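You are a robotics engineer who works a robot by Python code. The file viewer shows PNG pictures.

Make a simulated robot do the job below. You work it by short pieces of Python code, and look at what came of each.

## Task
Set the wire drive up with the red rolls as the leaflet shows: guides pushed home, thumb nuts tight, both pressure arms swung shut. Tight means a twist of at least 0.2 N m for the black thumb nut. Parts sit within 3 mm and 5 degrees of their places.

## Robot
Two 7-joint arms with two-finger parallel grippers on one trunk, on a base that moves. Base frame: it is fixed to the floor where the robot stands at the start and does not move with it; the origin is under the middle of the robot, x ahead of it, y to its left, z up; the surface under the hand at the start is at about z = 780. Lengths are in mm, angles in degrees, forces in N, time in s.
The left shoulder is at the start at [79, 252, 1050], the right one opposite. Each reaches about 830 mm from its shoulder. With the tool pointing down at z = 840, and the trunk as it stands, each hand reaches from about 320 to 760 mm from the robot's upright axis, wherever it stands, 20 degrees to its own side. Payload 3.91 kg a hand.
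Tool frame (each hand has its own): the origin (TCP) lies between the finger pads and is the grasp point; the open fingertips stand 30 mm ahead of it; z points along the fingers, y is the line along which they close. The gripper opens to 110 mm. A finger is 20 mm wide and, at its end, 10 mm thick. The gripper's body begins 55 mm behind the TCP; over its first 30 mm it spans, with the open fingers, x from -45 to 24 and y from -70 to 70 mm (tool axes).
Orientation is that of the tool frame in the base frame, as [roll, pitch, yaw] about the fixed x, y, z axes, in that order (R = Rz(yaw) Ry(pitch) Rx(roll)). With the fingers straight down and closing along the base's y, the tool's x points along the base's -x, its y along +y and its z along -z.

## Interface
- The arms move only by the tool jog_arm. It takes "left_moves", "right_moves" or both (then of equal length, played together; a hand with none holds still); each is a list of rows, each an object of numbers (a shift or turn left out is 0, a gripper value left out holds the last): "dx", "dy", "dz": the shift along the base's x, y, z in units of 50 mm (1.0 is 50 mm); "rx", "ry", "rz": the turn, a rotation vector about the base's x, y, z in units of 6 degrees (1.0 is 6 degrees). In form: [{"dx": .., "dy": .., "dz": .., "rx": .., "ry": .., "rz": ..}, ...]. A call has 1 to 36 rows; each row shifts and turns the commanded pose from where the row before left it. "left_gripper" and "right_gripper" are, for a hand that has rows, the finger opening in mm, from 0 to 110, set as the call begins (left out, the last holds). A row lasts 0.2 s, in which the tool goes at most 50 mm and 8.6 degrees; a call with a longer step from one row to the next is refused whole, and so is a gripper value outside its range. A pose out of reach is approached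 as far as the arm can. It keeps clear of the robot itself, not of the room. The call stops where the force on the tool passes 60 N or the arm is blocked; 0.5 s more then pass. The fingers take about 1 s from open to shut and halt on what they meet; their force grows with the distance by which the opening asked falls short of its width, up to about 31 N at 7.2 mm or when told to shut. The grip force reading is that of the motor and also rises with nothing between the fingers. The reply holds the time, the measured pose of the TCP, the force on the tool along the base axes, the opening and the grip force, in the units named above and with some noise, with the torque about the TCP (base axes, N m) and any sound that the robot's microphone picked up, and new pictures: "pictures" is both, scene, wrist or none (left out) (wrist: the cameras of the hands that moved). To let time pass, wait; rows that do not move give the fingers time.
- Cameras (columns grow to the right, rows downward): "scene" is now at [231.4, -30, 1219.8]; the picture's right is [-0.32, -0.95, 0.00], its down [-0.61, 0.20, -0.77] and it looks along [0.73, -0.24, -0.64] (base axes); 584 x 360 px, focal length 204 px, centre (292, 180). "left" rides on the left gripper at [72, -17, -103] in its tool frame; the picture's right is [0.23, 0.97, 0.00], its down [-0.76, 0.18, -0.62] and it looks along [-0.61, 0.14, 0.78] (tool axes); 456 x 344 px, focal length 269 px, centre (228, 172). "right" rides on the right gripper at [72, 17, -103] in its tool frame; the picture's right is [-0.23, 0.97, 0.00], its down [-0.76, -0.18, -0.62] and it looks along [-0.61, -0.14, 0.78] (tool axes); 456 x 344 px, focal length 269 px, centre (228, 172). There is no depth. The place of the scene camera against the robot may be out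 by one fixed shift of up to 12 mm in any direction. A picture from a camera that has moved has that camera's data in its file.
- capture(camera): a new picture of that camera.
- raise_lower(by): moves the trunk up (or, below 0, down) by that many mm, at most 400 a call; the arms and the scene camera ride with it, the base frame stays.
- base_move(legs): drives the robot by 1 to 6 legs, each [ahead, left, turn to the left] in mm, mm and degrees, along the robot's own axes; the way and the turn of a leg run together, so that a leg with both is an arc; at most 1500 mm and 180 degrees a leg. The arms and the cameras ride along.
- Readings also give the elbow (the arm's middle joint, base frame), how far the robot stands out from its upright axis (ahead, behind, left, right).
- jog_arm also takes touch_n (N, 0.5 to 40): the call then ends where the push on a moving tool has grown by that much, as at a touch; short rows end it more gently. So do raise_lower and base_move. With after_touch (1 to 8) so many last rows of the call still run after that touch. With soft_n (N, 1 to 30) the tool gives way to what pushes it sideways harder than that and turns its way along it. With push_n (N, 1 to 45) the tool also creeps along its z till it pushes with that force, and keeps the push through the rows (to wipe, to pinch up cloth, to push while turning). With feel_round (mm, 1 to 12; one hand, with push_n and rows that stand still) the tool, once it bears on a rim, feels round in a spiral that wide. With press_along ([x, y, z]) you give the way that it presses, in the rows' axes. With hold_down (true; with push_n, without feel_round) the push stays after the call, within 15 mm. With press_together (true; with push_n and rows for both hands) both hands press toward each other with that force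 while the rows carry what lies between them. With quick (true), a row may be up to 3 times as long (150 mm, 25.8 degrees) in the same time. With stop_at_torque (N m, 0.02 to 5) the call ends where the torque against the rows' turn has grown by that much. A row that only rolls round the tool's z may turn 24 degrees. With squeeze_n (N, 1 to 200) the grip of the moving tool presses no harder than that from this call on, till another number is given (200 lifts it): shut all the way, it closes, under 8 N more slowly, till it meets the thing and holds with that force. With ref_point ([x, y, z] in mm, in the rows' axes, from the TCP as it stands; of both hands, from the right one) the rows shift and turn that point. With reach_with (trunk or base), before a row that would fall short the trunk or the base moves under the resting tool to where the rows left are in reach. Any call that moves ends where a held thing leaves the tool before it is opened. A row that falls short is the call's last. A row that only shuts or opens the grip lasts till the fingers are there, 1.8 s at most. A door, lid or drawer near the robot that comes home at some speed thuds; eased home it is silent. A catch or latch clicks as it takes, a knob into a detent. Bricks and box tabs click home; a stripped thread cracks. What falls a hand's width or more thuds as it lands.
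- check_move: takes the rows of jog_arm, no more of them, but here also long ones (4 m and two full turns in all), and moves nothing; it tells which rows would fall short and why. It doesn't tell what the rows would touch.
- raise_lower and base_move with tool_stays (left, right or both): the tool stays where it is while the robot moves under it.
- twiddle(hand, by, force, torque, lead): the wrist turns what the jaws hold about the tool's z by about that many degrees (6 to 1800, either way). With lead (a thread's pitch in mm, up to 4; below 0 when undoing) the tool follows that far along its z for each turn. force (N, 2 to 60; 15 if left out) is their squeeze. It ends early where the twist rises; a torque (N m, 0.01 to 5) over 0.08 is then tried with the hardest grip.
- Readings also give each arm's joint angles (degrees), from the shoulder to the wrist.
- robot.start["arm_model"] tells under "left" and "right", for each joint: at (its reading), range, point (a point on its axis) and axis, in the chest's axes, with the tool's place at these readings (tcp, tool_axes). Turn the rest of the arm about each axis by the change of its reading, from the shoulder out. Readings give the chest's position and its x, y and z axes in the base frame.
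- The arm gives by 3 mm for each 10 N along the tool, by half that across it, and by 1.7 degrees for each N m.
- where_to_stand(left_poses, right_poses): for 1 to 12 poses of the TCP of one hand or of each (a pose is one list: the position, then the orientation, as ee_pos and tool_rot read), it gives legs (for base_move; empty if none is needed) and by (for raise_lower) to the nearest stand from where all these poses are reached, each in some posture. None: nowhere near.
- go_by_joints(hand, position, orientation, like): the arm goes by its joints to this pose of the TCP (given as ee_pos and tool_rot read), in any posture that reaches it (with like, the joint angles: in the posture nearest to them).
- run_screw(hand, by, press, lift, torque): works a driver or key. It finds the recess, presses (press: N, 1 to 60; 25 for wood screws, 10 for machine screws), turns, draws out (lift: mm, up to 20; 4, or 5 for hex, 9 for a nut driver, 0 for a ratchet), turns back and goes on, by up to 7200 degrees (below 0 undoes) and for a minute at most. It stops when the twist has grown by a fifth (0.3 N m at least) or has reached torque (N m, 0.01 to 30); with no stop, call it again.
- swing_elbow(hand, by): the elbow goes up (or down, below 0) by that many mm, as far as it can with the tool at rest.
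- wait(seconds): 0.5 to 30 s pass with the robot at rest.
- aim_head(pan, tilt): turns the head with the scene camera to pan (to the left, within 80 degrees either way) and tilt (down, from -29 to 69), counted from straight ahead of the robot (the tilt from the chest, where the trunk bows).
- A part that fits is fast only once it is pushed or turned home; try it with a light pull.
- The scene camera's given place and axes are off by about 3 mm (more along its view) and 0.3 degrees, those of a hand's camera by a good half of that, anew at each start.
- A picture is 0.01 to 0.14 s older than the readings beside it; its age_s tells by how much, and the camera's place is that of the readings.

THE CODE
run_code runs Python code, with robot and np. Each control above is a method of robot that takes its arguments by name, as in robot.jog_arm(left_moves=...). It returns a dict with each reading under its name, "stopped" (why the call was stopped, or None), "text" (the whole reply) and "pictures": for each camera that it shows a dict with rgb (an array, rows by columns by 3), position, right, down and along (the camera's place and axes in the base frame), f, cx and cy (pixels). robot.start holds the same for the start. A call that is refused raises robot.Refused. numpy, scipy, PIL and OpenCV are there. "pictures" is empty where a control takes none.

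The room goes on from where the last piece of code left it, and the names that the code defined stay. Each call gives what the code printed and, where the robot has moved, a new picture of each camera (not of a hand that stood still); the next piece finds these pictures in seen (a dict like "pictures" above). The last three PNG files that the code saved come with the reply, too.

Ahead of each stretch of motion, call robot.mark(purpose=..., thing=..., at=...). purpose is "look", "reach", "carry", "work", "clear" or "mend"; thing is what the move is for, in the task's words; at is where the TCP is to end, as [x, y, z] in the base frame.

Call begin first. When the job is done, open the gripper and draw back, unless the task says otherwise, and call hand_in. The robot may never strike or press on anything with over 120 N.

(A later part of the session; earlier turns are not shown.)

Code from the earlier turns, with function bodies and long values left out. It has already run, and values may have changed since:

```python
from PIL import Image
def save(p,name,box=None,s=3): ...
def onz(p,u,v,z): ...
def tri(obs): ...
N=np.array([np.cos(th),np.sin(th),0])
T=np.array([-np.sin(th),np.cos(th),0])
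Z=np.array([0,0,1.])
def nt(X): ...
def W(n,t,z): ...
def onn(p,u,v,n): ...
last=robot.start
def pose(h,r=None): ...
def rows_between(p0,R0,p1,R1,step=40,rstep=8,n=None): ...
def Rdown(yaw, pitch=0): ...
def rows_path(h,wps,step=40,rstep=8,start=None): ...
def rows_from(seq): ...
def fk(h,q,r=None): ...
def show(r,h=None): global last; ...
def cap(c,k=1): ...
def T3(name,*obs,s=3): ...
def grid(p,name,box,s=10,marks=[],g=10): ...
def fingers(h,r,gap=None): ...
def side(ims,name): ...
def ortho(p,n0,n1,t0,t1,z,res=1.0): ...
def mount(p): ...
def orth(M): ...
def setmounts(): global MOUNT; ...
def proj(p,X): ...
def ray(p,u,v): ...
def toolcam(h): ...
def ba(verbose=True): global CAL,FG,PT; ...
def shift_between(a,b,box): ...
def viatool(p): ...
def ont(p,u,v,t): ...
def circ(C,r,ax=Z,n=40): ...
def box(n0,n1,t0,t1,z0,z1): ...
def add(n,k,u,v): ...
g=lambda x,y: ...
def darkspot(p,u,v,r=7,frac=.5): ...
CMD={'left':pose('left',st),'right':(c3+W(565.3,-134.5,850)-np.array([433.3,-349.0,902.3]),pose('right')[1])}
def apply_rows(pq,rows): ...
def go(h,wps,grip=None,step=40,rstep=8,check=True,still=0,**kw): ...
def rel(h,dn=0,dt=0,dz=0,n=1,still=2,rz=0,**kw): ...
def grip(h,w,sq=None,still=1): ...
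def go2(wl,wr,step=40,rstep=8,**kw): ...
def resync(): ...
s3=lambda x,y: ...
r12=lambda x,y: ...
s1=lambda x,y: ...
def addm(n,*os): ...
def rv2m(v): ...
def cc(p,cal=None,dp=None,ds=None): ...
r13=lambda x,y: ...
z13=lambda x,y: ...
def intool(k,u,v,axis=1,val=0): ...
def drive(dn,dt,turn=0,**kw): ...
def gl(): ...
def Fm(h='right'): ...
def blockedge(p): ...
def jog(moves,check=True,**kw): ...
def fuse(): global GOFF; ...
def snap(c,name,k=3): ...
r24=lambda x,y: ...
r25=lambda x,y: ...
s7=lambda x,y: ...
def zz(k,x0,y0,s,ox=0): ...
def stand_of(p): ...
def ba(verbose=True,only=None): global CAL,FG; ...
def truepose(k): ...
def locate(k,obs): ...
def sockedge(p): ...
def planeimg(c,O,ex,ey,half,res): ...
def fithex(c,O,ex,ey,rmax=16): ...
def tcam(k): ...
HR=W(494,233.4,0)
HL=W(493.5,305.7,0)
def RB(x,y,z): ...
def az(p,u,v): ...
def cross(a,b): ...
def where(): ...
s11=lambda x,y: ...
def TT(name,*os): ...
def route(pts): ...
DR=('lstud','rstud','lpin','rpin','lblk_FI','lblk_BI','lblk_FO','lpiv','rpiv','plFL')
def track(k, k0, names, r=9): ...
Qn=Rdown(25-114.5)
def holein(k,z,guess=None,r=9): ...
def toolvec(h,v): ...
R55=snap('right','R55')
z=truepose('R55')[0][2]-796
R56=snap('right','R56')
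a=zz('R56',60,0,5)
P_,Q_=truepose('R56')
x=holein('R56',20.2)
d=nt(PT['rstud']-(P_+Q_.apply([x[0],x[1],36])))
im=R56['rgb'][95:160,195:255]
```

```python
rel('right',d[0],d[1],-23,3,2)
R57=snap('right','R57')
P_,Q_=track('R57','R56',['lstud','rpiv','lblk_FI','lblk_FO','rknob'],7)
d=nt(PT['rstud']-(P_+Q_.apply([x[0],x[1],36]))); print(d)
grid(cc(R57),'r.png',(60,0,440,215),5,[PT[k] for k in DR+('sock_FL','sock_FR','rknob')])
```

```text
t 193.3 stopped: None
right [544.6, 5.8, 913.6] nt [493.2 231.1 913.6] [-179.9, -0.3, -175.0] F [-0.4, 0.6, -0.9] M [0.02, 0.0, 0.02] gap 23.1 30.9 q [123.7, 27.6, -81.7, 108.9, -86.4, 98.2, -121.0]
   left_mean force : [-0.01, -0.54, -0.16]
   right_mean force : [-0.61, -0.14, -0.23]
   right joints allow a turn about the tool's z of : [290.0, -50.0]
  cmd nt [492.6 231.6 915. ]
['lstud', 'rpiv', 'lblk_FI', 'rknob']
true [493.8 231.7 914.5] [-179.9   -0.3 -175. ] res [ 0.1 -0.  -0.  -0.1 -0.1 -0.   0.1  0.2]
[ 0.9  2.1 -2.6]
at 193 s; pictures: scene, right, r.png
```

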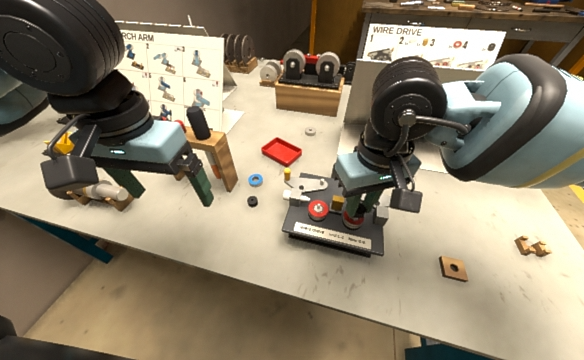

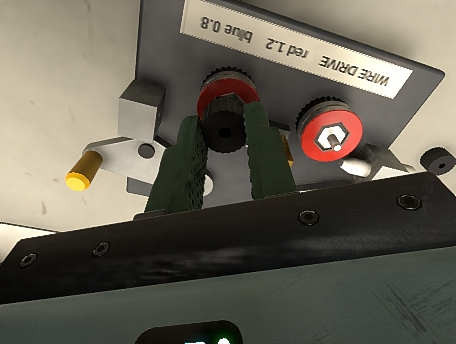

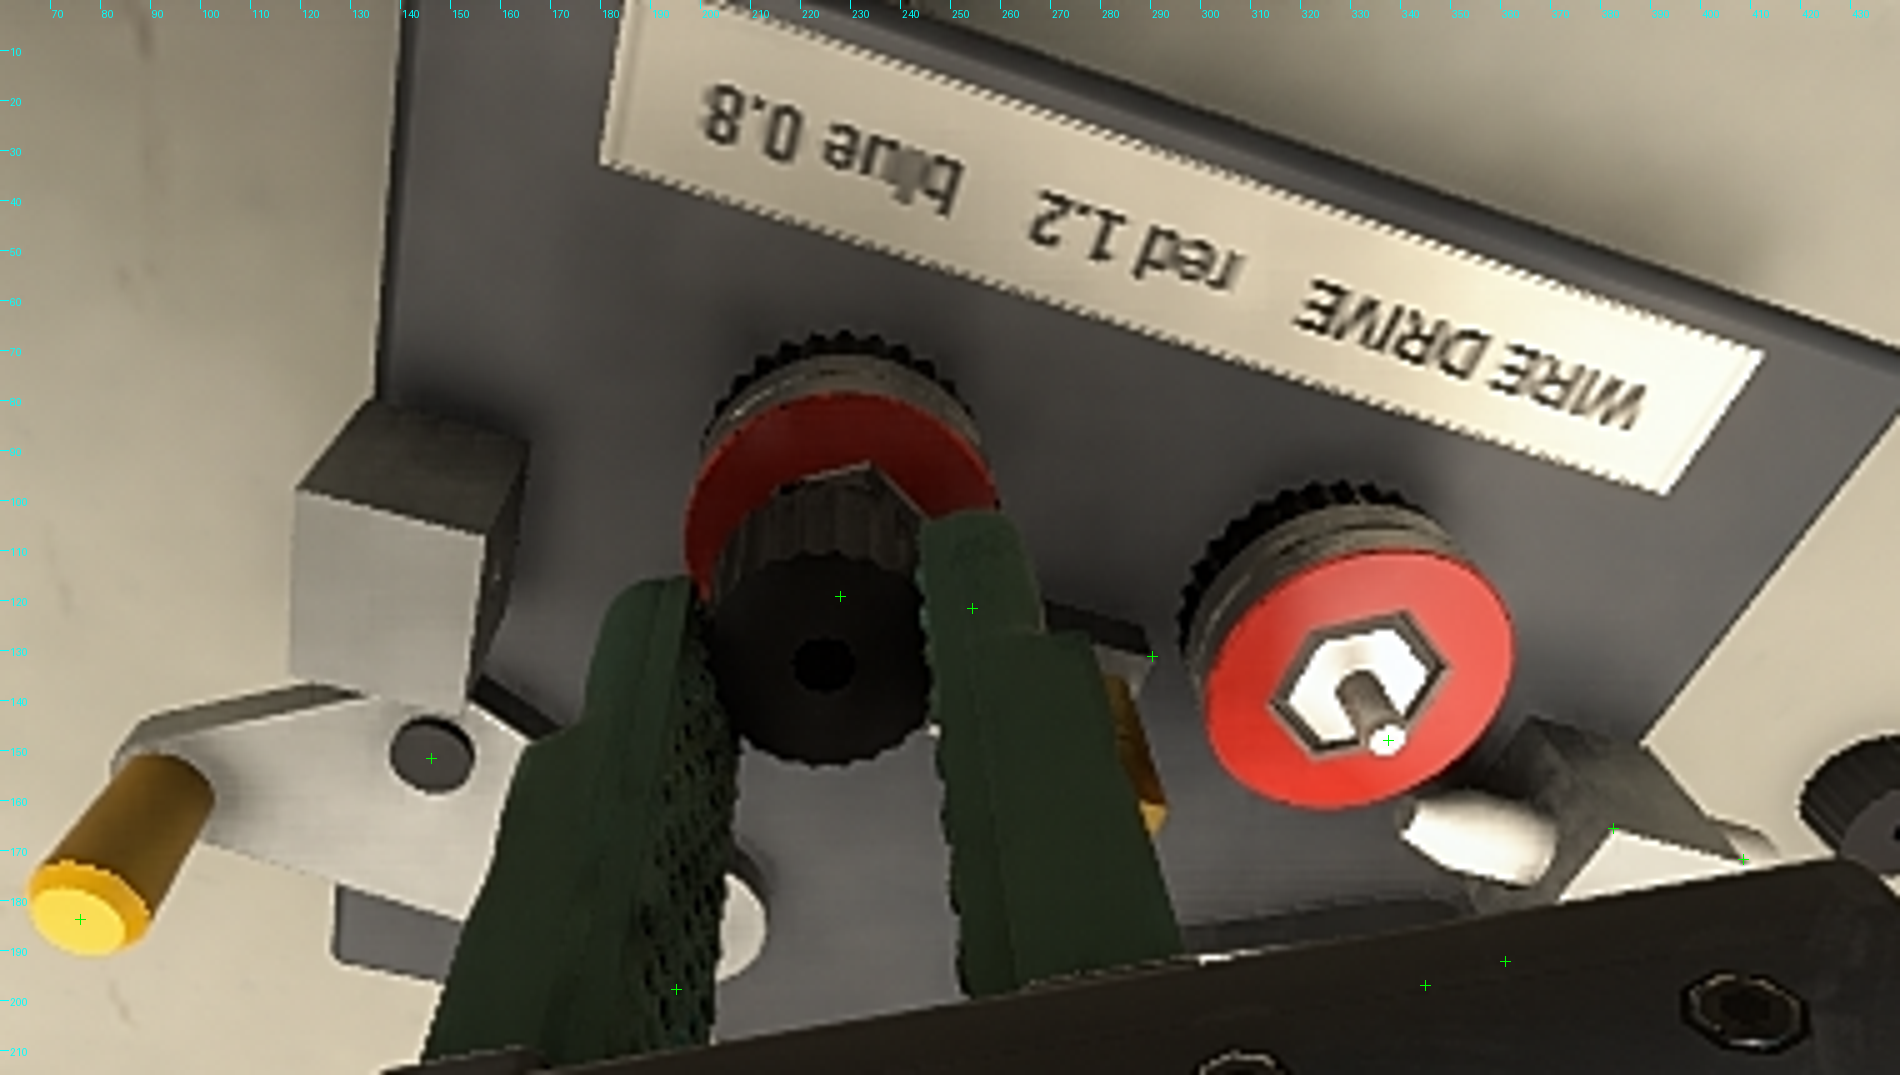

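```python
rel('right',.8,1.8,-.8,1,1)
snap('right','R58'); P_,Q_=track('R58','R56',['lstud','rpiv','lblk_FI','rknob'],7)
d=nt(PT['rstud']-(P_+Q_.apply([x[0],x[1],36]))); print(d)
if np.hypot(*d[:2])<1.2:
    robot.mark(purpose='work',thing='black thumb nut',at=(HR+Z*900).tolist())
    p_,Q_=CMD['right']; p1=p_+W(d[0]*.6,d[1]*.6,-1.5)
    go('right',[(p1,Q_),(p1-Z*13,Q_)],step=1.7,check=False,touch_n=4); Fm()
    snap('right','R59'); P_,Q_=track('R59','R56',['lstud','rpiv','lblk_FI','rknob'],7); print(nt(PT['rstud']-(P_+Q_.apply([x[0],x[1],36]))))
```

```text
t 193.8 stopped: None
right [546.7, 8.4, 914.6] nt [494.  234.4 914.6] [-179.9, -0.3, -175.0] F [-0.1, -0.5, -0.2] M [0.0, 0.02, -0.02] gap 23.1 30.6 q [123.7, 27.2, -81.7, 108.3, -86.5, 98.2, -121.1]
   right joints allow a turn about the tool's z of : [290.0, -50.0]
  cmd nt [493.4 233.4 914.2]
['lstud', 'rpiv', 'lblk_FI', 'rknob']
true [495.3 233.7 914.6] [-179.9   -0.3 -175. ] res [ 0.   0.2 -0.1 -0.2 -0.  -0.1  0.1  0.1]
[-0.5  0.1 -2.6]
t 196.3 stopped: stopped in row 9 (right hand): the force on the tool changed by as much as was asked; the commanded pose now lies on the row's line, as far along as the tool got
right [546.1, 6.5, 904.2] nt [494.2 232.4 904.2] [180.0, 0.0, -174.9] F [0.1, 0.8, -0.6] M [0.02, 0.01, 0.03] gap 23.1 30.8 q [122.6, 27.5, -82.2, 108.9, -87.7, 97.2, -121.1]
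   right joints allow a turn about the tool's z of : [290.0, -50.0]
   stopped in row 9 (right hand) : the force on the tool changed by as much as was asked; the commanded pose now lies on the row's line, as far along as the tool got
  cmd nt [493.1 233.5 904.2]
F nt [-0.2  0.8 -0.6] M nt [0.01, 0.02, 0.03]
['lstud', 'rpiv', 'lblk_FI', 'rknob']
true [494.5 233.7 904.1] [ 180.    -0.  -174.9] res [ 0.  -0.1 -0.2 -0.5  0.   0.3  0.2  0.1]
[ 0.1 -0.1  7.9]
at 196 s; pictures: scene, right
```

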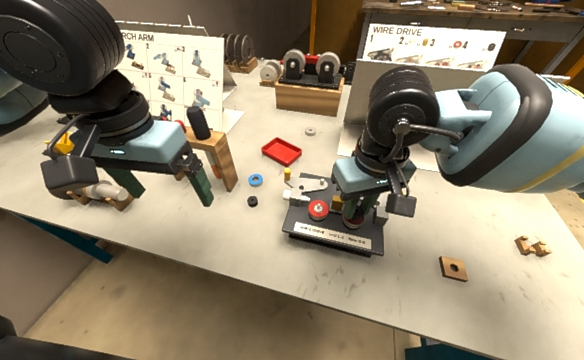

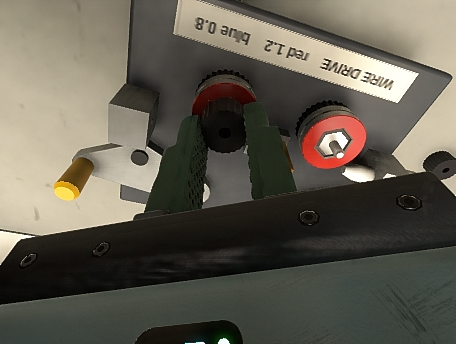

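```python
def turn(h,deg,dz=0,step=22,still=0,shift=(0,0),**kw):
    n=int(np.ceil(abs(deg)/step)); d=W(shift[0],shift[1],dz)/n/50
    return jog({h:[dict(rz=deg/n/6,dx=d[0],dy=d[1],dz=d[2])]*n+[dict(dx=0)]*still},False,**kw)
def phi(h): return (pose(h)[1].as_euler('xyz',degrees=True)[2]-180+114.5+180)%360-180
rel('right',0,0,-1.2,1,0)
turn('right',-210,-.6,shift=(-.6,-.4),still=2,stop_at_torque=.25); Fm(); print(phi('right'))
R60=snap('right','R60'); grid(cc(R60),'r.png',(0,0,456,235),4,[PT[k] for k in DR+('sock_FL','sock_FR','rknob')])
```

```text
t 196.5 stopped: None
right [546.1, 6.5, 904.2] nt [494.2 232.4 904.2] [179.9, 0.0, -174.9] F [0.3, 2.5, 2.4] M [-0.03, 0.11, -0.01] gap 23.1 30.5 q [122.6, 27.6, -82.2, 109.0, -87.7, 97.1, -121.1]
   right joints allow a turn about the tool's z of : [290.0, -50.0]
  cmd nt [493.1 233.5 903. ]
t 199.0 stopped: None
right [545.2, 7.4, 903.7] nt [493.  232.8 903.7] [-180.0, -0.1, -24.8] F [1.3, 1.9, 6.7] M [-0.04, 0.06, 0.05] gap 23.1 30.6 q [124.4, 27.8, -84.4, 109.3, -86.8, 95.4, 89.0]
   left_mean force : [-0.15, 0.24, 0.27]
   right_mean force : [3.04, 2.22, 6.17]
   right joints allow a turn about the tool's z of : [80.0, -260.0]
  cmd nt [492.5 233.1 902.4]
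F nt [1.8 3.3 6.2] M nt [-0.06, 0.04, 0.05]
-90.30000000000001
at 199 s; pictures: scene, right, r.png
```

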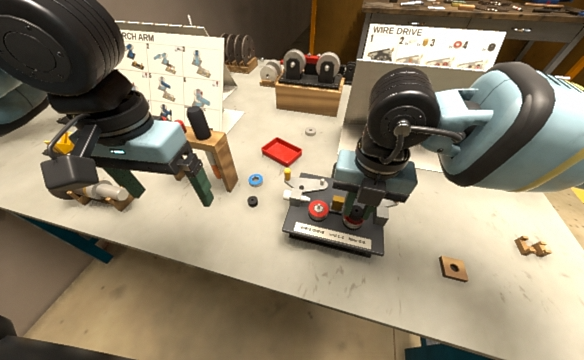

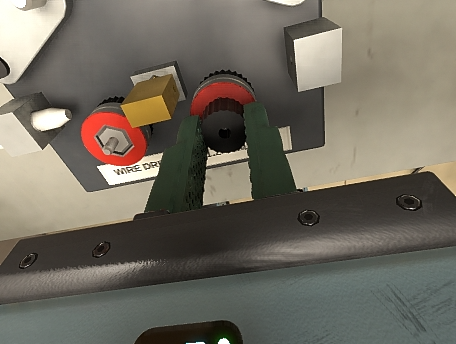

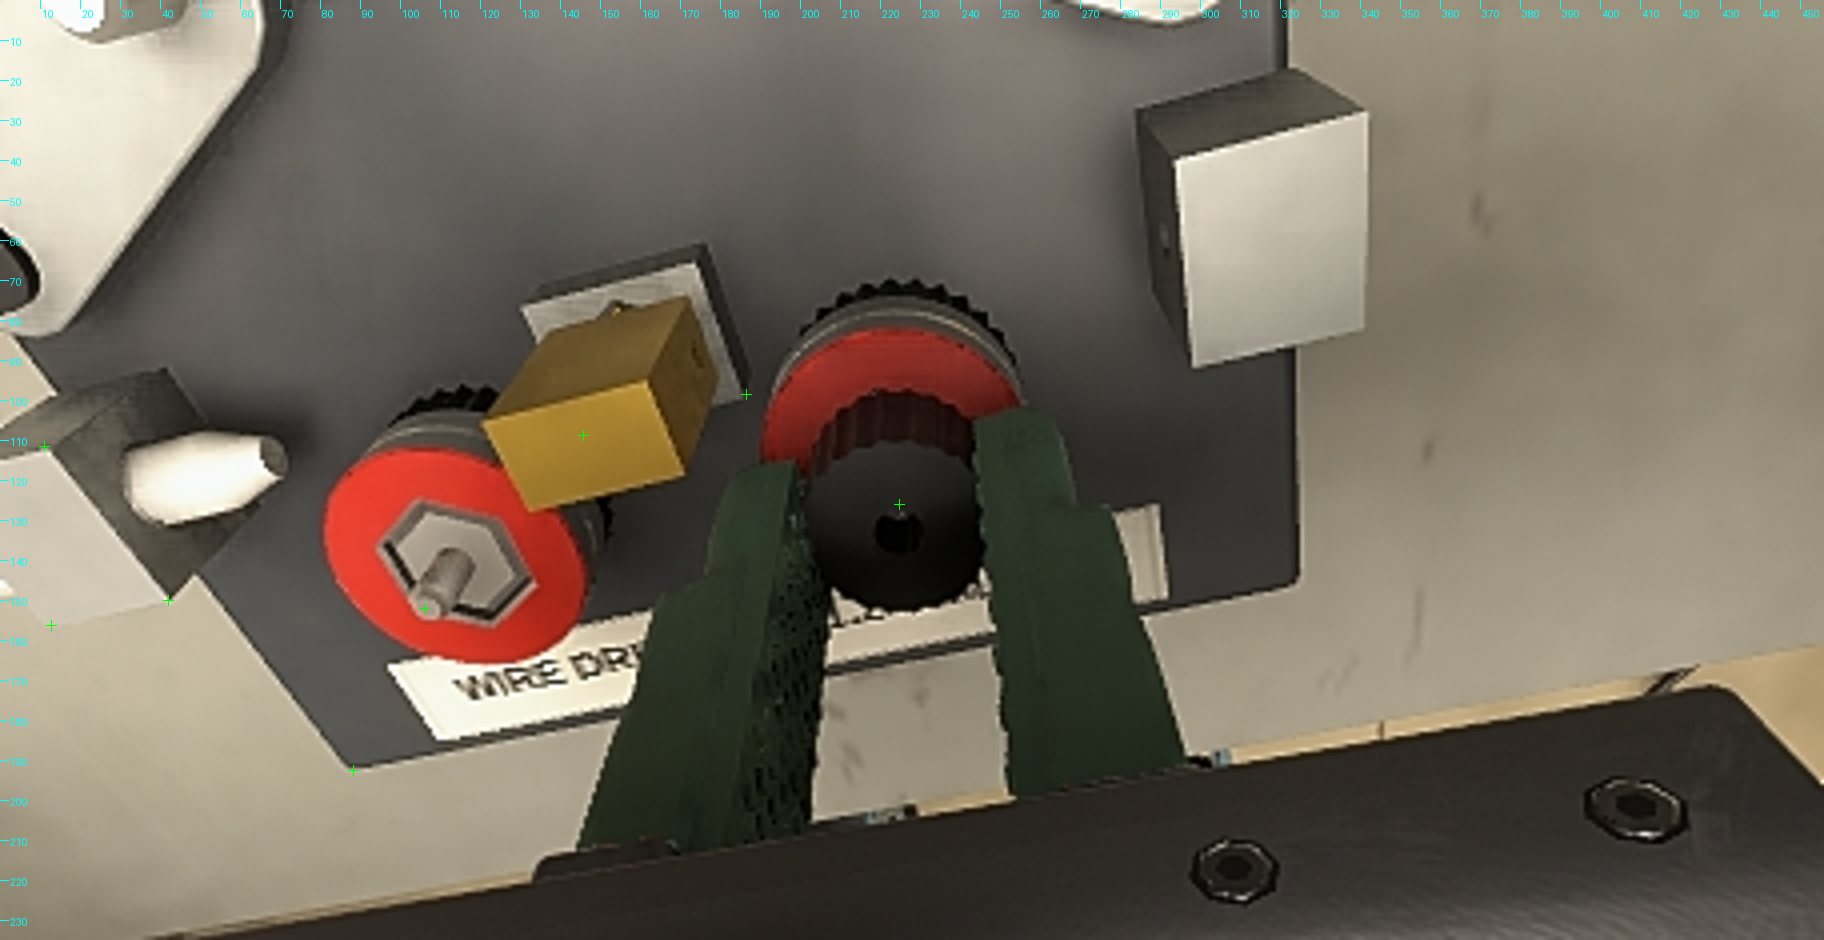

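```python
print(last['text'])
p=snap('right','R61'); s=snap('scene','S14')
grid(p,'a.png',(0,0,456,344),2,g=50)
u,v=proj(cc('S14'),PT['rstud']); print(u,v)
grid(cc('S14'),'b.png',(int(u)-90,int(v)-70,int(u)+60,int(v)+50),7)
grid(s,'c.png',(0,0,584,360),2,g=50)
print(phi('right'))
```

```text
time_s: 199.0
left_ee_pos: [581.4, 323.3, 974.3]
left_tool_rot: [-179.9, 0.1, 162.6]
left_contact_force: [0.2, 1.1, 0.1]
left_mean force: [-0.15, 0.24, 0.27]
left_ft_torque: [0.0, 0.0, 0.03]
left_finger_gap: 109.8
left_grasp_force: 0.0
left_joint angles: [141.9, 55.6, -89.4, 126.9, 108.4, -96.3, 72.5]
left_elbow: [554.0, 627.5, 1119.6]
right_ee_pos: [545.2, 7.4, 903.7]
right_tool_rot: [-180.0, -0.1, -24.8]
right_contact_force: [1.3, 1.9, 6.7]
right_mean force: [3.04, 2.22, 6.17]
right_ft_torque: [-0.04, 0.06, 0.05]
right_finger_gap: 23.1
right_grasp_force: 30.6
right_joint angles: [124.4, 27.8, -84.4, 109.3, -86.8, 95.4, 89.0]
right_elbow: [383.9, -255.7, 1062.4]
right joints allow a turn about the tool's z of: [80.0, -260.0]
trunk travel left (down, up): [-313.0, 201.0]
robot x, y, heading: [131.2, 224.4, -17.4]
stands out: [558.0, 314.0, 574.0, 442.0]
chest position: [189.7, 207.1, 1061.9]
chest axes: [[0.8006, -0.2534, -0.543], [0.3016, 0.9534, -0.0004], [0.5178, -0.1635, 0.8397]]
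head pan, tilt: [8.1, 48.0]
355.7349178045124 212.51371698581988
-90.30000000000001
at 199 s; pictures: a.png, b.png, c.png
```

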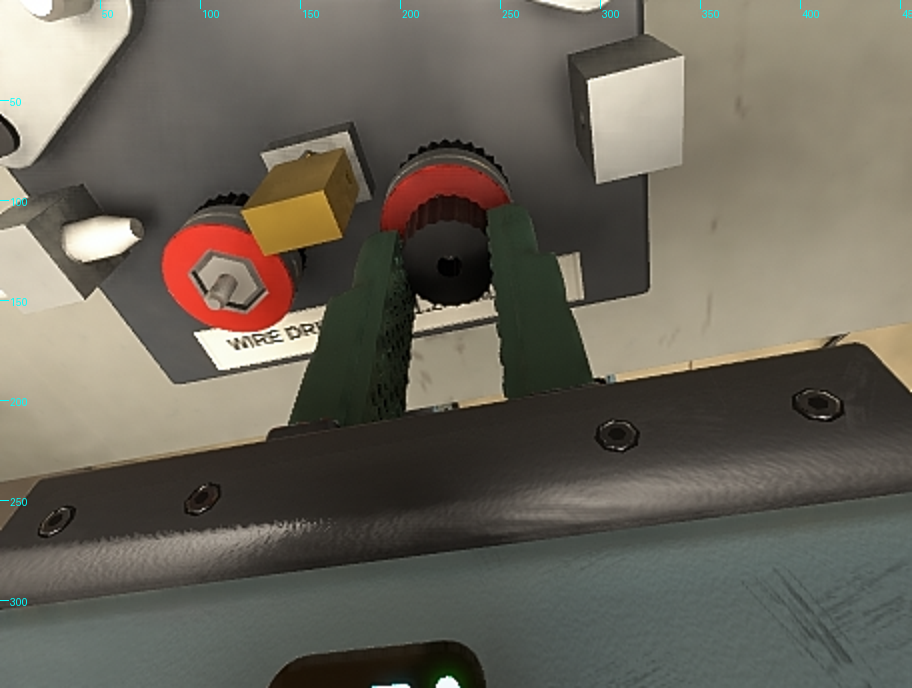

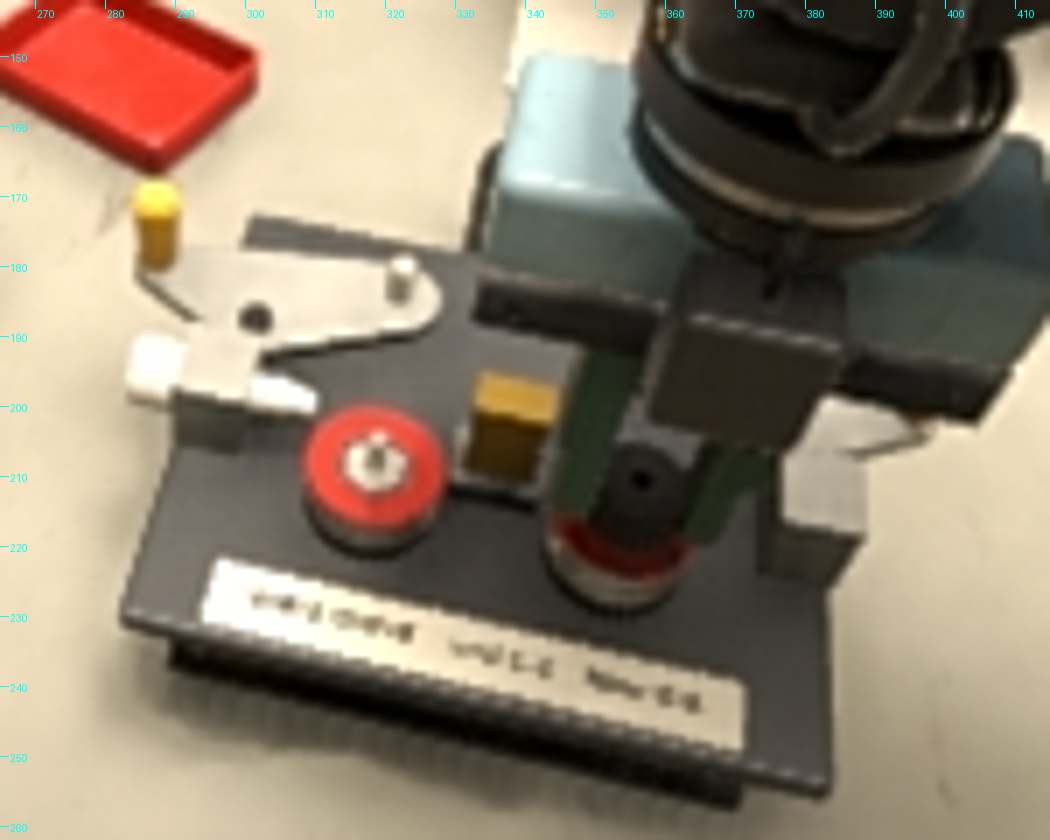

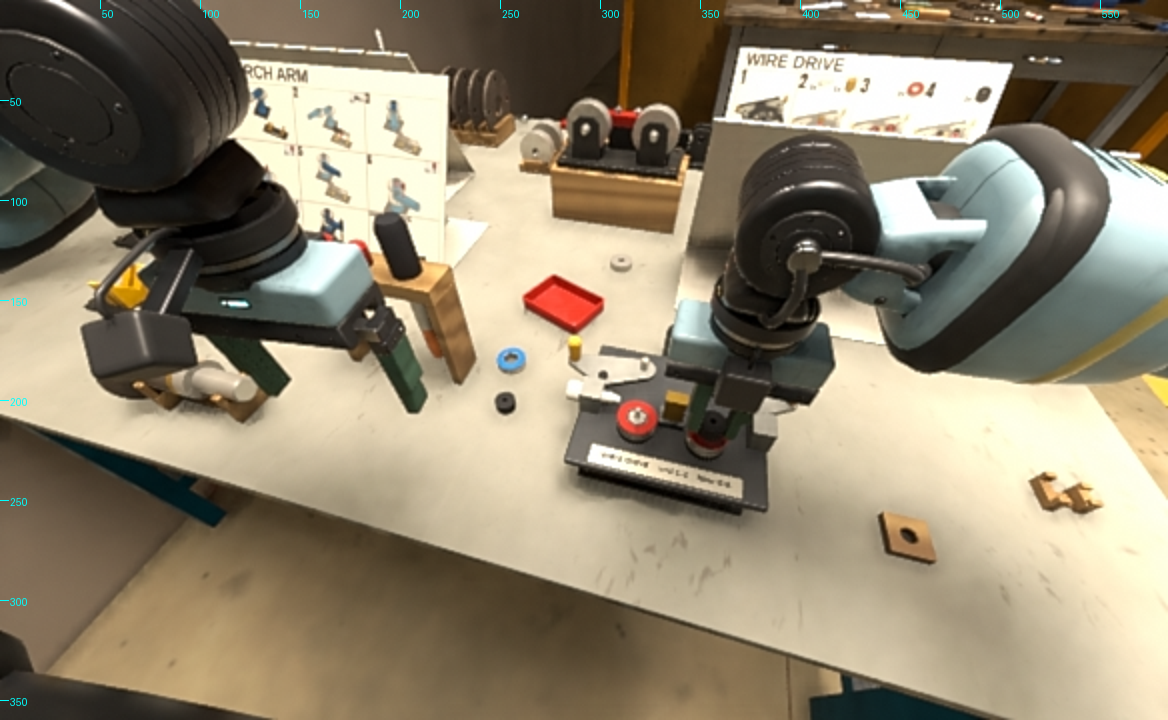

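```python
robot.mark(purpose='work',thing='black thumb nut (right)',at=list(W(493,233.2,900)))
r=turn('right',-76,dz=-0.2,step=19,still=2,stop_at_torque=0.2); Fm(); print(phi('right'))
```

```text
t 200.3 stopped: None
right [546.4, 8.2, 903.1] nt [493.8 234.1 903.1] [-179.9, 0.0, -100.8] F [1.2, 2.1, 3.8] M [-0.01, 0.06, 0.03] gap 23.1 30.9 q [126.1, 27.8, -86.6, 109.1, -85.8, 93.6, 164.8]
   left_mean force : [0.15, -0.26, -0.33]
   right_mean force : [0.8, 2.08, 5.21]
   right joints allow a turn about the tool's z of : [10.0, -330.0]
  cmd nt [492.5 233.1 902.2]
F nt [-0.1  2.2  5.2] M nt [-0.03, 0.05, 0.03]
-166.29999999999995
at 200 s; pictures: scene, right
```

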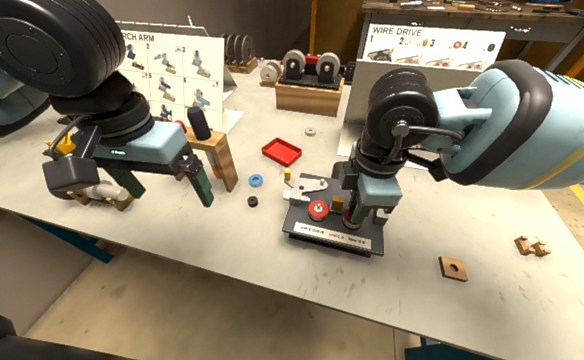

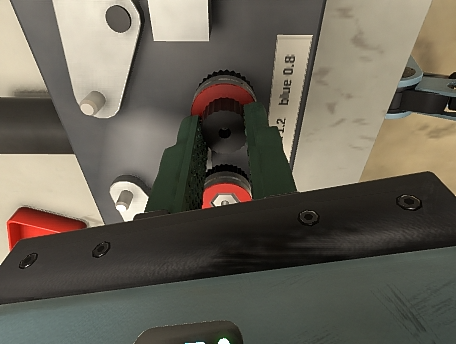

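```python
def back(h,deg,zend,xy=None,lift=13,w=33,ndown=3):
    P=CMD[h][0]; rows=[dict(dx=0),dict(dz=lift/50,rz=1.0)]
    n=int(np.ceil((deg-6)/23)); 
    d=np.zeros(3) if xy is None else (W(xy[0],xy[1],P[2])-P)
    for i in range(n):
        rows.append(dict(rz=(deg-6)/n/6,dx=d[0]/n/50,dy=d[1]/n/50,dz=(zend-P[2]-lift)/ndown/50 if i>=n-ndown else 0))
    return jog({h:rows},False,**{h+'_gripper':w})
r=back('right',322,900.5,xy=(493,233.4)); print(phi('right'))
p=snap('right','R62'); grid(p,'a.png',(140,40,320,200),5)
```

```text
Traceback (most recent call last):
  File "code93", line 8, in <module>
    r=back('right',322,900.5,xy=(493,233.4)); print(phi('right'))
  File "code93", line 7, in back
    return jog({h:rows},False,**{h+'_gripper':w})
  File "code39", line 7, in jog
    r=show(robot.jog_arm(**a,**kw),list(moves)[0] if len(moves)==1 else None)
           ~~~~~~~~~~~~~^^^^^^^^^^
Refused: row 14 steps farther than a row can; nothing moved
at 200 s; pictures: scene
```

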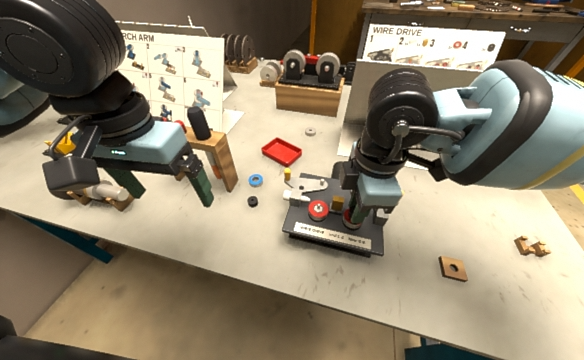

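```python
def back(h,deg,zend,xy=None,lift=13,w=33):
    P=CMD[h][0]
    d=np.zeros(3) if xy is None else (W(xy[0],xy[1],P[2])-P)
    rows=[dict(dx=0),dict(dx=d[0]/50,dy=d[1]/50,dz=lift/50,rz=8/6)]
    n=int(np.ceil((deg-24)/23.5))
    rows+=[dict(rz=(deg-24)/n/6)]*n+[dict(rz=8/6,dz=(zend-P[2]-lift)/100)]*2
    return jog({h:rows},False,**{h+'_gripper':w})
r=back('right',322,900.5,xy=(493,233.4)); print(phi('right'))
p=snap('right','R62'); grid(p,'a.png',(140,40,320,200),5)
```

```text
t 205.0 stopped: None
right [546.4, 7.4, 899.5] nt [494.1 233.3 899.5] [-180.0, 0.1, -138.9] F [-0.4, 0.4, 0.5] M [0.03, 0.0, -0.03] gap 33.4 0.1 q [119.9, 27.5, -80.1, 109.2, -89.8, 98.8, -157.2]
   right joints allow a turn about the tool's z of : [330.0, -10.0]
  cmd nt [493.  233.4 900.5]
155.60000000000002
at 205 s; pictures: scene, right, a.png
```

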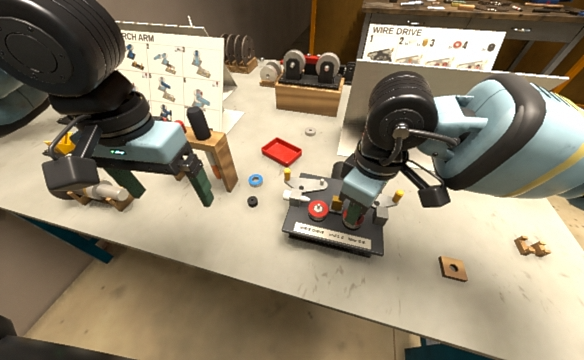

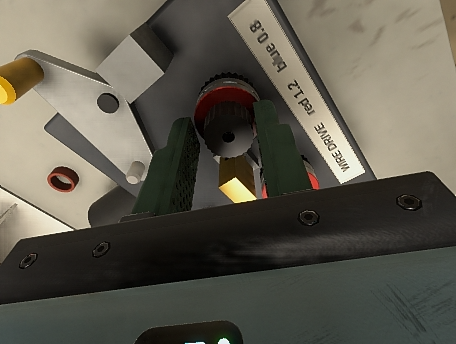

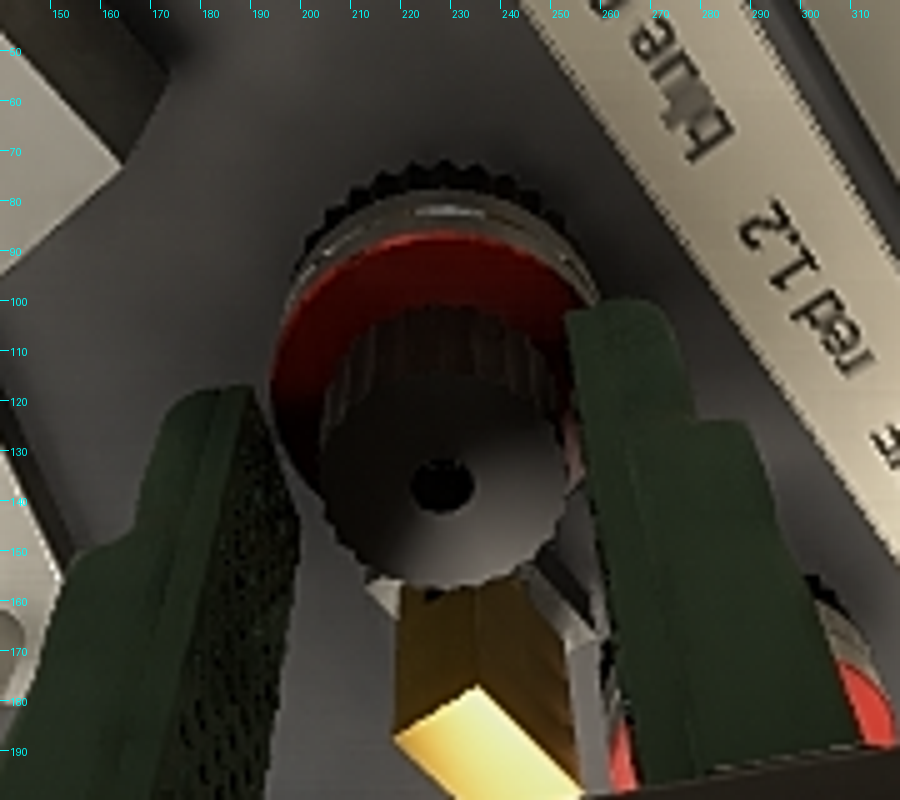

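```python
print(holein('R62',17))
grip('right',0,sq=16); Fm()
r=turn('right',-322,dz=-1.0,step=18,still=2,stop_at_torque=0.15); Fm(); print(phi('right'))
p=snap('right','R63'); grid(p,'a.png',(140,40,320,200),5); print(holein('R63',17))
```

```text
[ 0.2  1.4 17. ]
t 205.8 stopped: None
right [546.1, 6.5, 900.1] nt [494.2 232.4 900.1] [180.0, 0.1, -138.7] F [-2.8, 2.5, -0.5] M [-0.01, 0.0, -0.01] gap 24.4 13.5 q [119.8, 27.5, -80.1, 109.3, -89.7, 98.8, -157.2]
   left_mean force : [0.13, -0.08, 0.08]
   right_mean force : [-1.15, 1.37, -0.24]
   right joints allow a turn about the tool's z of : [330.0, -10.0]
  cmd nt [493.  233.4 900.5]
F nt [-1.6  0.8 -0.2] M nt [-0.01, -0.0, -0.01]
t 209.9 stopped: None
right [546.7, 7.1, 898.6] nt [494.5 233.2 898.6] [-179.8, 0.0, -101.4] F [0.6, 0.4, 2.4] M [0.03, -0.01, 0.05] gap 24.0 15.2 q [121.5, 27.6, -82.1, 109.3, -88.9, 97.2, 165.5]
   left_mean force : [-0.04, 0.36, 0.38]
   right_mean force : [-0.06, -0.14, 3.04]
   right joints allow a turn about the tool's z of : [0.0, -330.0]
  cmd nt [493.  233.4 899.5]
F nt [ 0.  -0.2  3. ] M nt [0.03, 0.0, 0.05]
-166.89999999999998
[-0.9 -0.7 17. ]
at 210 s; pictures: scene, right, a.png
```

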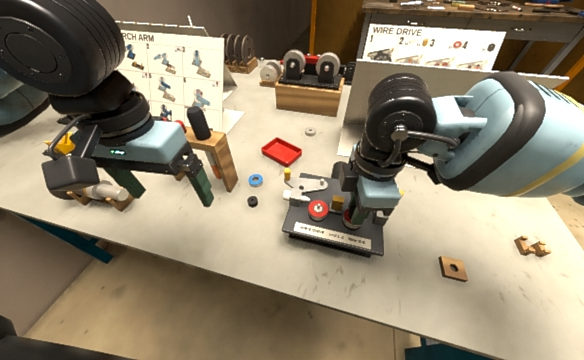

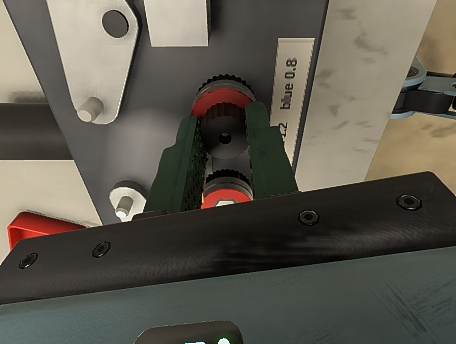

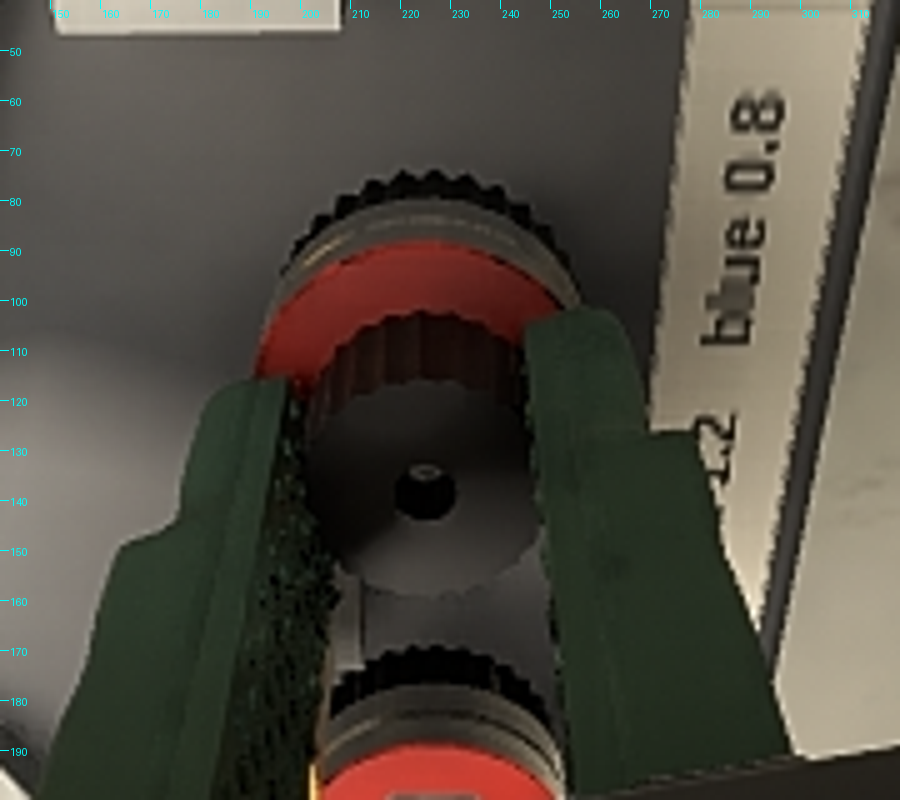

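```python
r=back('right',320,899.7)
grip('right',0,sq=16); Fm()
r=turn('right',-320,dz=-1.0,step=18,still=2,stop_at_torque=0.15); Fm(); print(phi('right'))
p=snap('right','R64'); grid(p,'a.png',(140,40,320,200),5); print(holein('R64',17))
```

```text
t 213.9 stopped: None
right [545.7, 6.2, 896.6] nt [494.  231.9 896.6] [179.8, 0.1, -140.9] F [0.3, -0.4, 0.4] M [0.02, 0.01, -0.02] gap 33.2 0.1 q [118.7, 27.5, -79.2, 109.4, -90.5, 99.4, -155.2]
   right joints allow a turn about the tool's z of : [320.0, -10.0]
  cmd nt [493.  233.4 899.7]
t 214.7 stopped: None
right [545.3, 5.7, 896.6] nt [493.8 231.3 896.6] [179.7, 0.1, -140.8] F [0.1, 2.9, -0.2] M [0.03, -0.02, -0.04] gap 24.7 13.9 q [118.6, 27.6, -79.2, 109.5, -90.4, 99.3, -155.2]
   left_mean force : [-0.16, -0.08, 0.15]
   right_mean force : [-0.32, 0.91, 0.12]
   right joints allow a turn about the tool's z of : [320.0, -10.0]
  cmd nt [493.  233.4 899.7]
F nt [-0.7  0.7  0.1] M nt [0.04, -0.01, -0.04]
t 218.8 stopped: None
right [546.2, 6.2, 895.0] nt [494.4 232.1 895. ] [-179.8, -0.2, -101.3] F [-1.7, -2.5, 1.0] M [0.0, 0.05, 0.0] gap 25.0 13.8 q [117.6, 27.0, -78.0, 109.4, -91.5, 100.8, 165.4]
   left_mean force : [0.37, 0.06, 0.01]
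   right_mean force : [-1.99, -2.92, 0.01]
   right joints allow a turn about the tool's z of : [0.0, -330.0]
  cmd nt [493.  233.4 898.7]
F nt [-0.6 -3.5  0. ] M nt [-0.02, 0.05, 0.0]
-166.8
[-3.  -0.9 17. ]
at 219 s; pictures: scene, a.png
```

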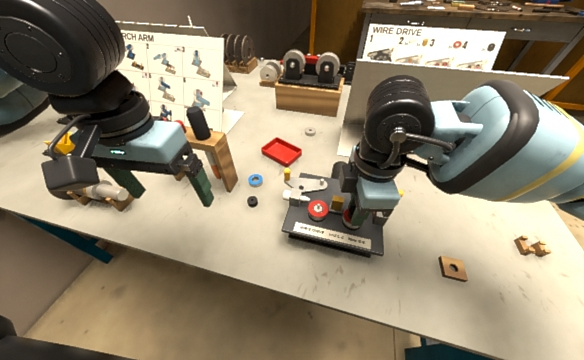

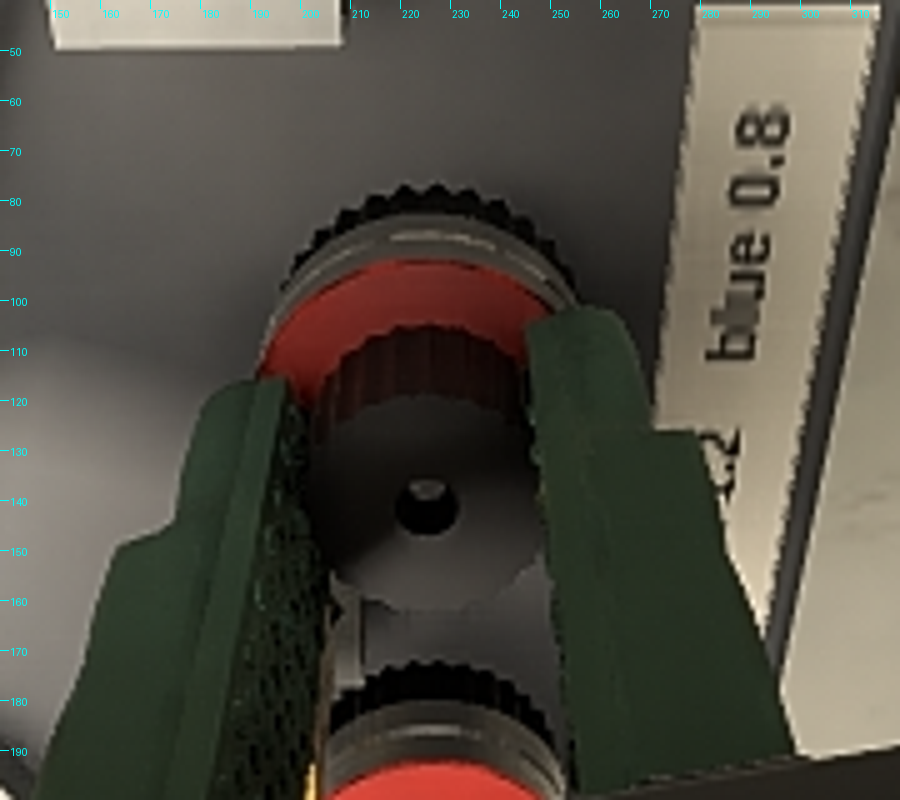

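```python
CMD['right']=(W(493.8,232,895.6),CMD['right'][1])
r=back('right',320,899.5,xy=(493.6,232.8))
grip('right',0,sq=16); Fm()
r=turn('right',-320,dz=-1.0,step=14,still=2,stop_at_torque=0.15); Fm(); print(phi('right'))
p=snap('right','R65'); grid(p,'a.png',(140,40,320,200),5); print(holein('R65',17))
```

```text
t 222.8 stopped: None
right [545.9, 6.7, 897.7] nt [494.  232.5 897.7] [-179.8, -0.1, -141.0] F [0.5, -0.2, -0.4] M [0.02, -0.01, -0.01] gap 32.8 0.0 q [118.8, 27.1, -78.9, 109.2, -90.5, 100.1, -154.8]
   right joints allow a turn about the tool's z of : [320.0, -10.0]
  cmd nt [493.6 232.8 899.5]
t 223.8 stopped: None
right [545.9, 6.8, 897.6] nt [493.9 232.6 897.6] [-179.8, -0.1, -141.0] F [0.0, 0.9, 0.0] M [-0.01, -0.04, -0.01] gap 25.1 14.5 q [118.8, 27.0, -78.9, 109.2, -90.5, 100.1, -154.8]
   left_mean force : [0.09, 0.14, 0.19]
   right_mean force : [-0.02, -0.03, 0.0]
   right joints allow a turn about the tool's z of : [320.0, -10.0]
  cmd nt [493.6 232.8 899.5]
F nt [-0. -0.  0.] M nt [0.01, -0.04, -0.01]
t 228.9 stopped: None
right [544.7, 7.2, 898.9] nt [492.7 232.4 898.9] [-179.8, -0.3, -101.2] F [1.6, -2.6, -0.1] M [-0.07, -0.06, 0.02] gap 25.1 14.5 q [118.0, 26.9, -78.2, 109.4, -91.2, 100.7, 165.5]
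   left_mean force : [-0.02, 0.06, 0.08]
   right_mean force : [1.44, -2.5, -0.1]
   right joints allow a turn about the tool's z of : [0.0, -330.0]
  cmd nt [493.6 232.8 898.5]
F nt [ 2.3 -1.7 -0.1] M nt [-0.04, -0.08, 0.02]
-166.70000000000005
[-0.3 -0.5 17. ]
at 229 s; pictures: scene, a.png
```

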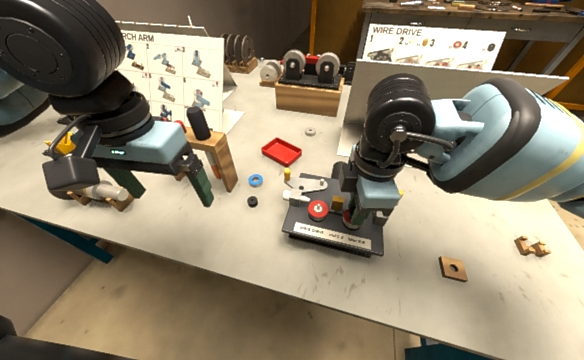

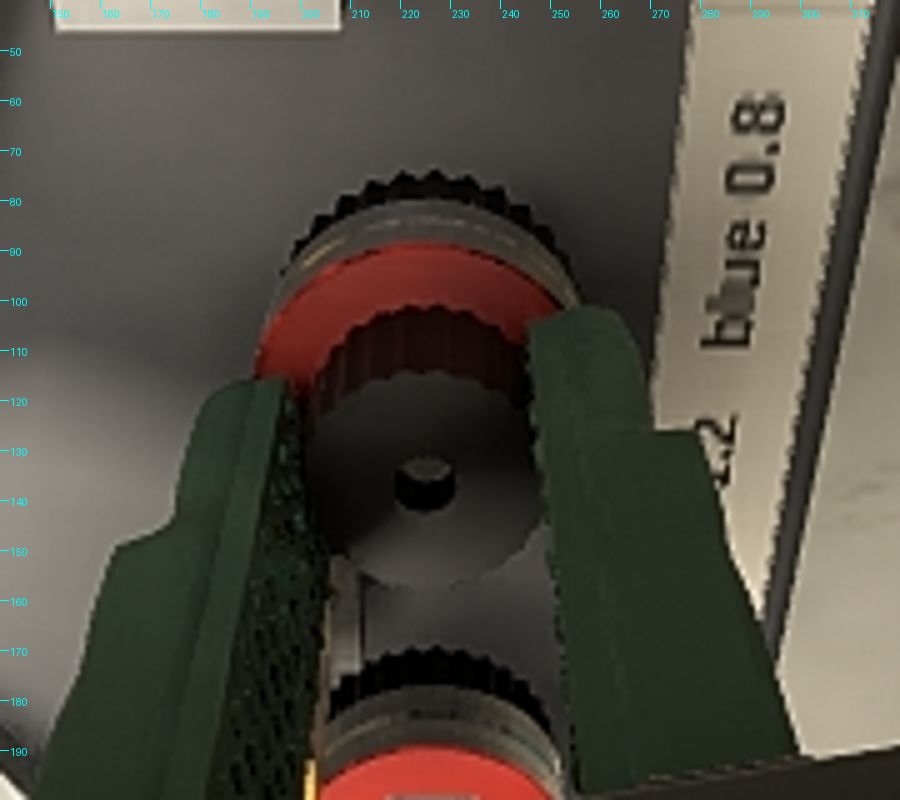

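```python
t=tcam('R65')
d=np.array([72,17,0.]); d/=np.linalg.norm(d)
for r_,z in((20,34),(13,34),(13,33),(13,18),(0,18),(0,22),(-13,18)):
    print(r_,z,proj(t,d*r_+[0,0,z]))
print(PT['rstud'])
```

```text
20 34 [225.1  87.7]
13 34 [225.1 100.3]
13 33 [225.1 101. ]
13 18 [224.9 113.6]
0 18 [225.1 136.2]
0 22 [225.1 132.4]
-13 18 [225.2 156.4]
[546.3   7.5 875.9]
at 229 s; pictures: none, as the robot has not moved
```

```python
r=back('right',300,899.5)
grip('right',0,sq=20); Fm()
r=turn('right',-300,dz=-0.8,step=9,still=2,stop_at_torque=0.15); Fm(); print(phi('right'))
p=snap('right','R66'); grid(p,'a.png',(140,40,320,200),5); print(holein('R66',17))
```

```text
t 232.8 stopped: None
right [546.7, 7.4, 897.7] nt [494.4 233.4 897.7] [-179.9, 0.1, -160.8] F [-0.7, -0.2, 0.0] M [0.01, 0.0, 0.02] gap 32.8 0.0 q [118.8, 27.1, -79.2, 109.2, -90.6, 99.8, -135.0]
   right joints allow a turn about the tool's z of : [300.0, -30.0]
  cmd nt [493.6 232.8 899.5]
t 233.8 stopped: None
right [546.6, 7.6, 897.6] nt [494.2 233.6 897.6] [-179.9, 0.1, -160.7] F [0.0, -0.1, 0.4] M [-0.07, -0.01, 0.0] gap 23.5 17.6 q [118.7, 27.1, -79.2, 109.2, -90.6, 99.8, -135.1]
   left_mean force : [-0.09, -0.23, 0.14]
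   right_mean force : [-0.32, 0.11, 0.17]
   right joints allow a turn about the tool's z of : [300.0, -30.0]
  cmd nt [493.6 232.8 899.5]
F nt [-0.3 -0.   0.2] M nt [-0.06, -0.04, 0.0]
t 239.2 stopped: stopped in row 23 (right hand): the torque grew by the amount asked; the commanded pose is now the measured one
right [546.9, 7.8, 897.9] nt [494.4 233.9 897.9] [-179.9, 0.1, 1.1] F [-0.5, 1.0, -0.1] M [-0.12, 0.01, -0.17] gap 23.2 17.3 q [119.1, 27.2, -79.2, 109.1, -90.0, 99.6, 62.9]
   right joints allow a turn about the tool's z of : [110.0, -230.0]
   stopped in row 23 (right hand) : the torque grew by the amount asked; the commanded pose is now the measured one
  cmd nt [493.6 232.8 899. ]
F nt [-0.9  0.7 -0.1] M nt [-0.11, -0.04, -0.17]
-64.4
[-1.7  0.5 17. ]
at 239 s; pictures: scene, right, a.png
```

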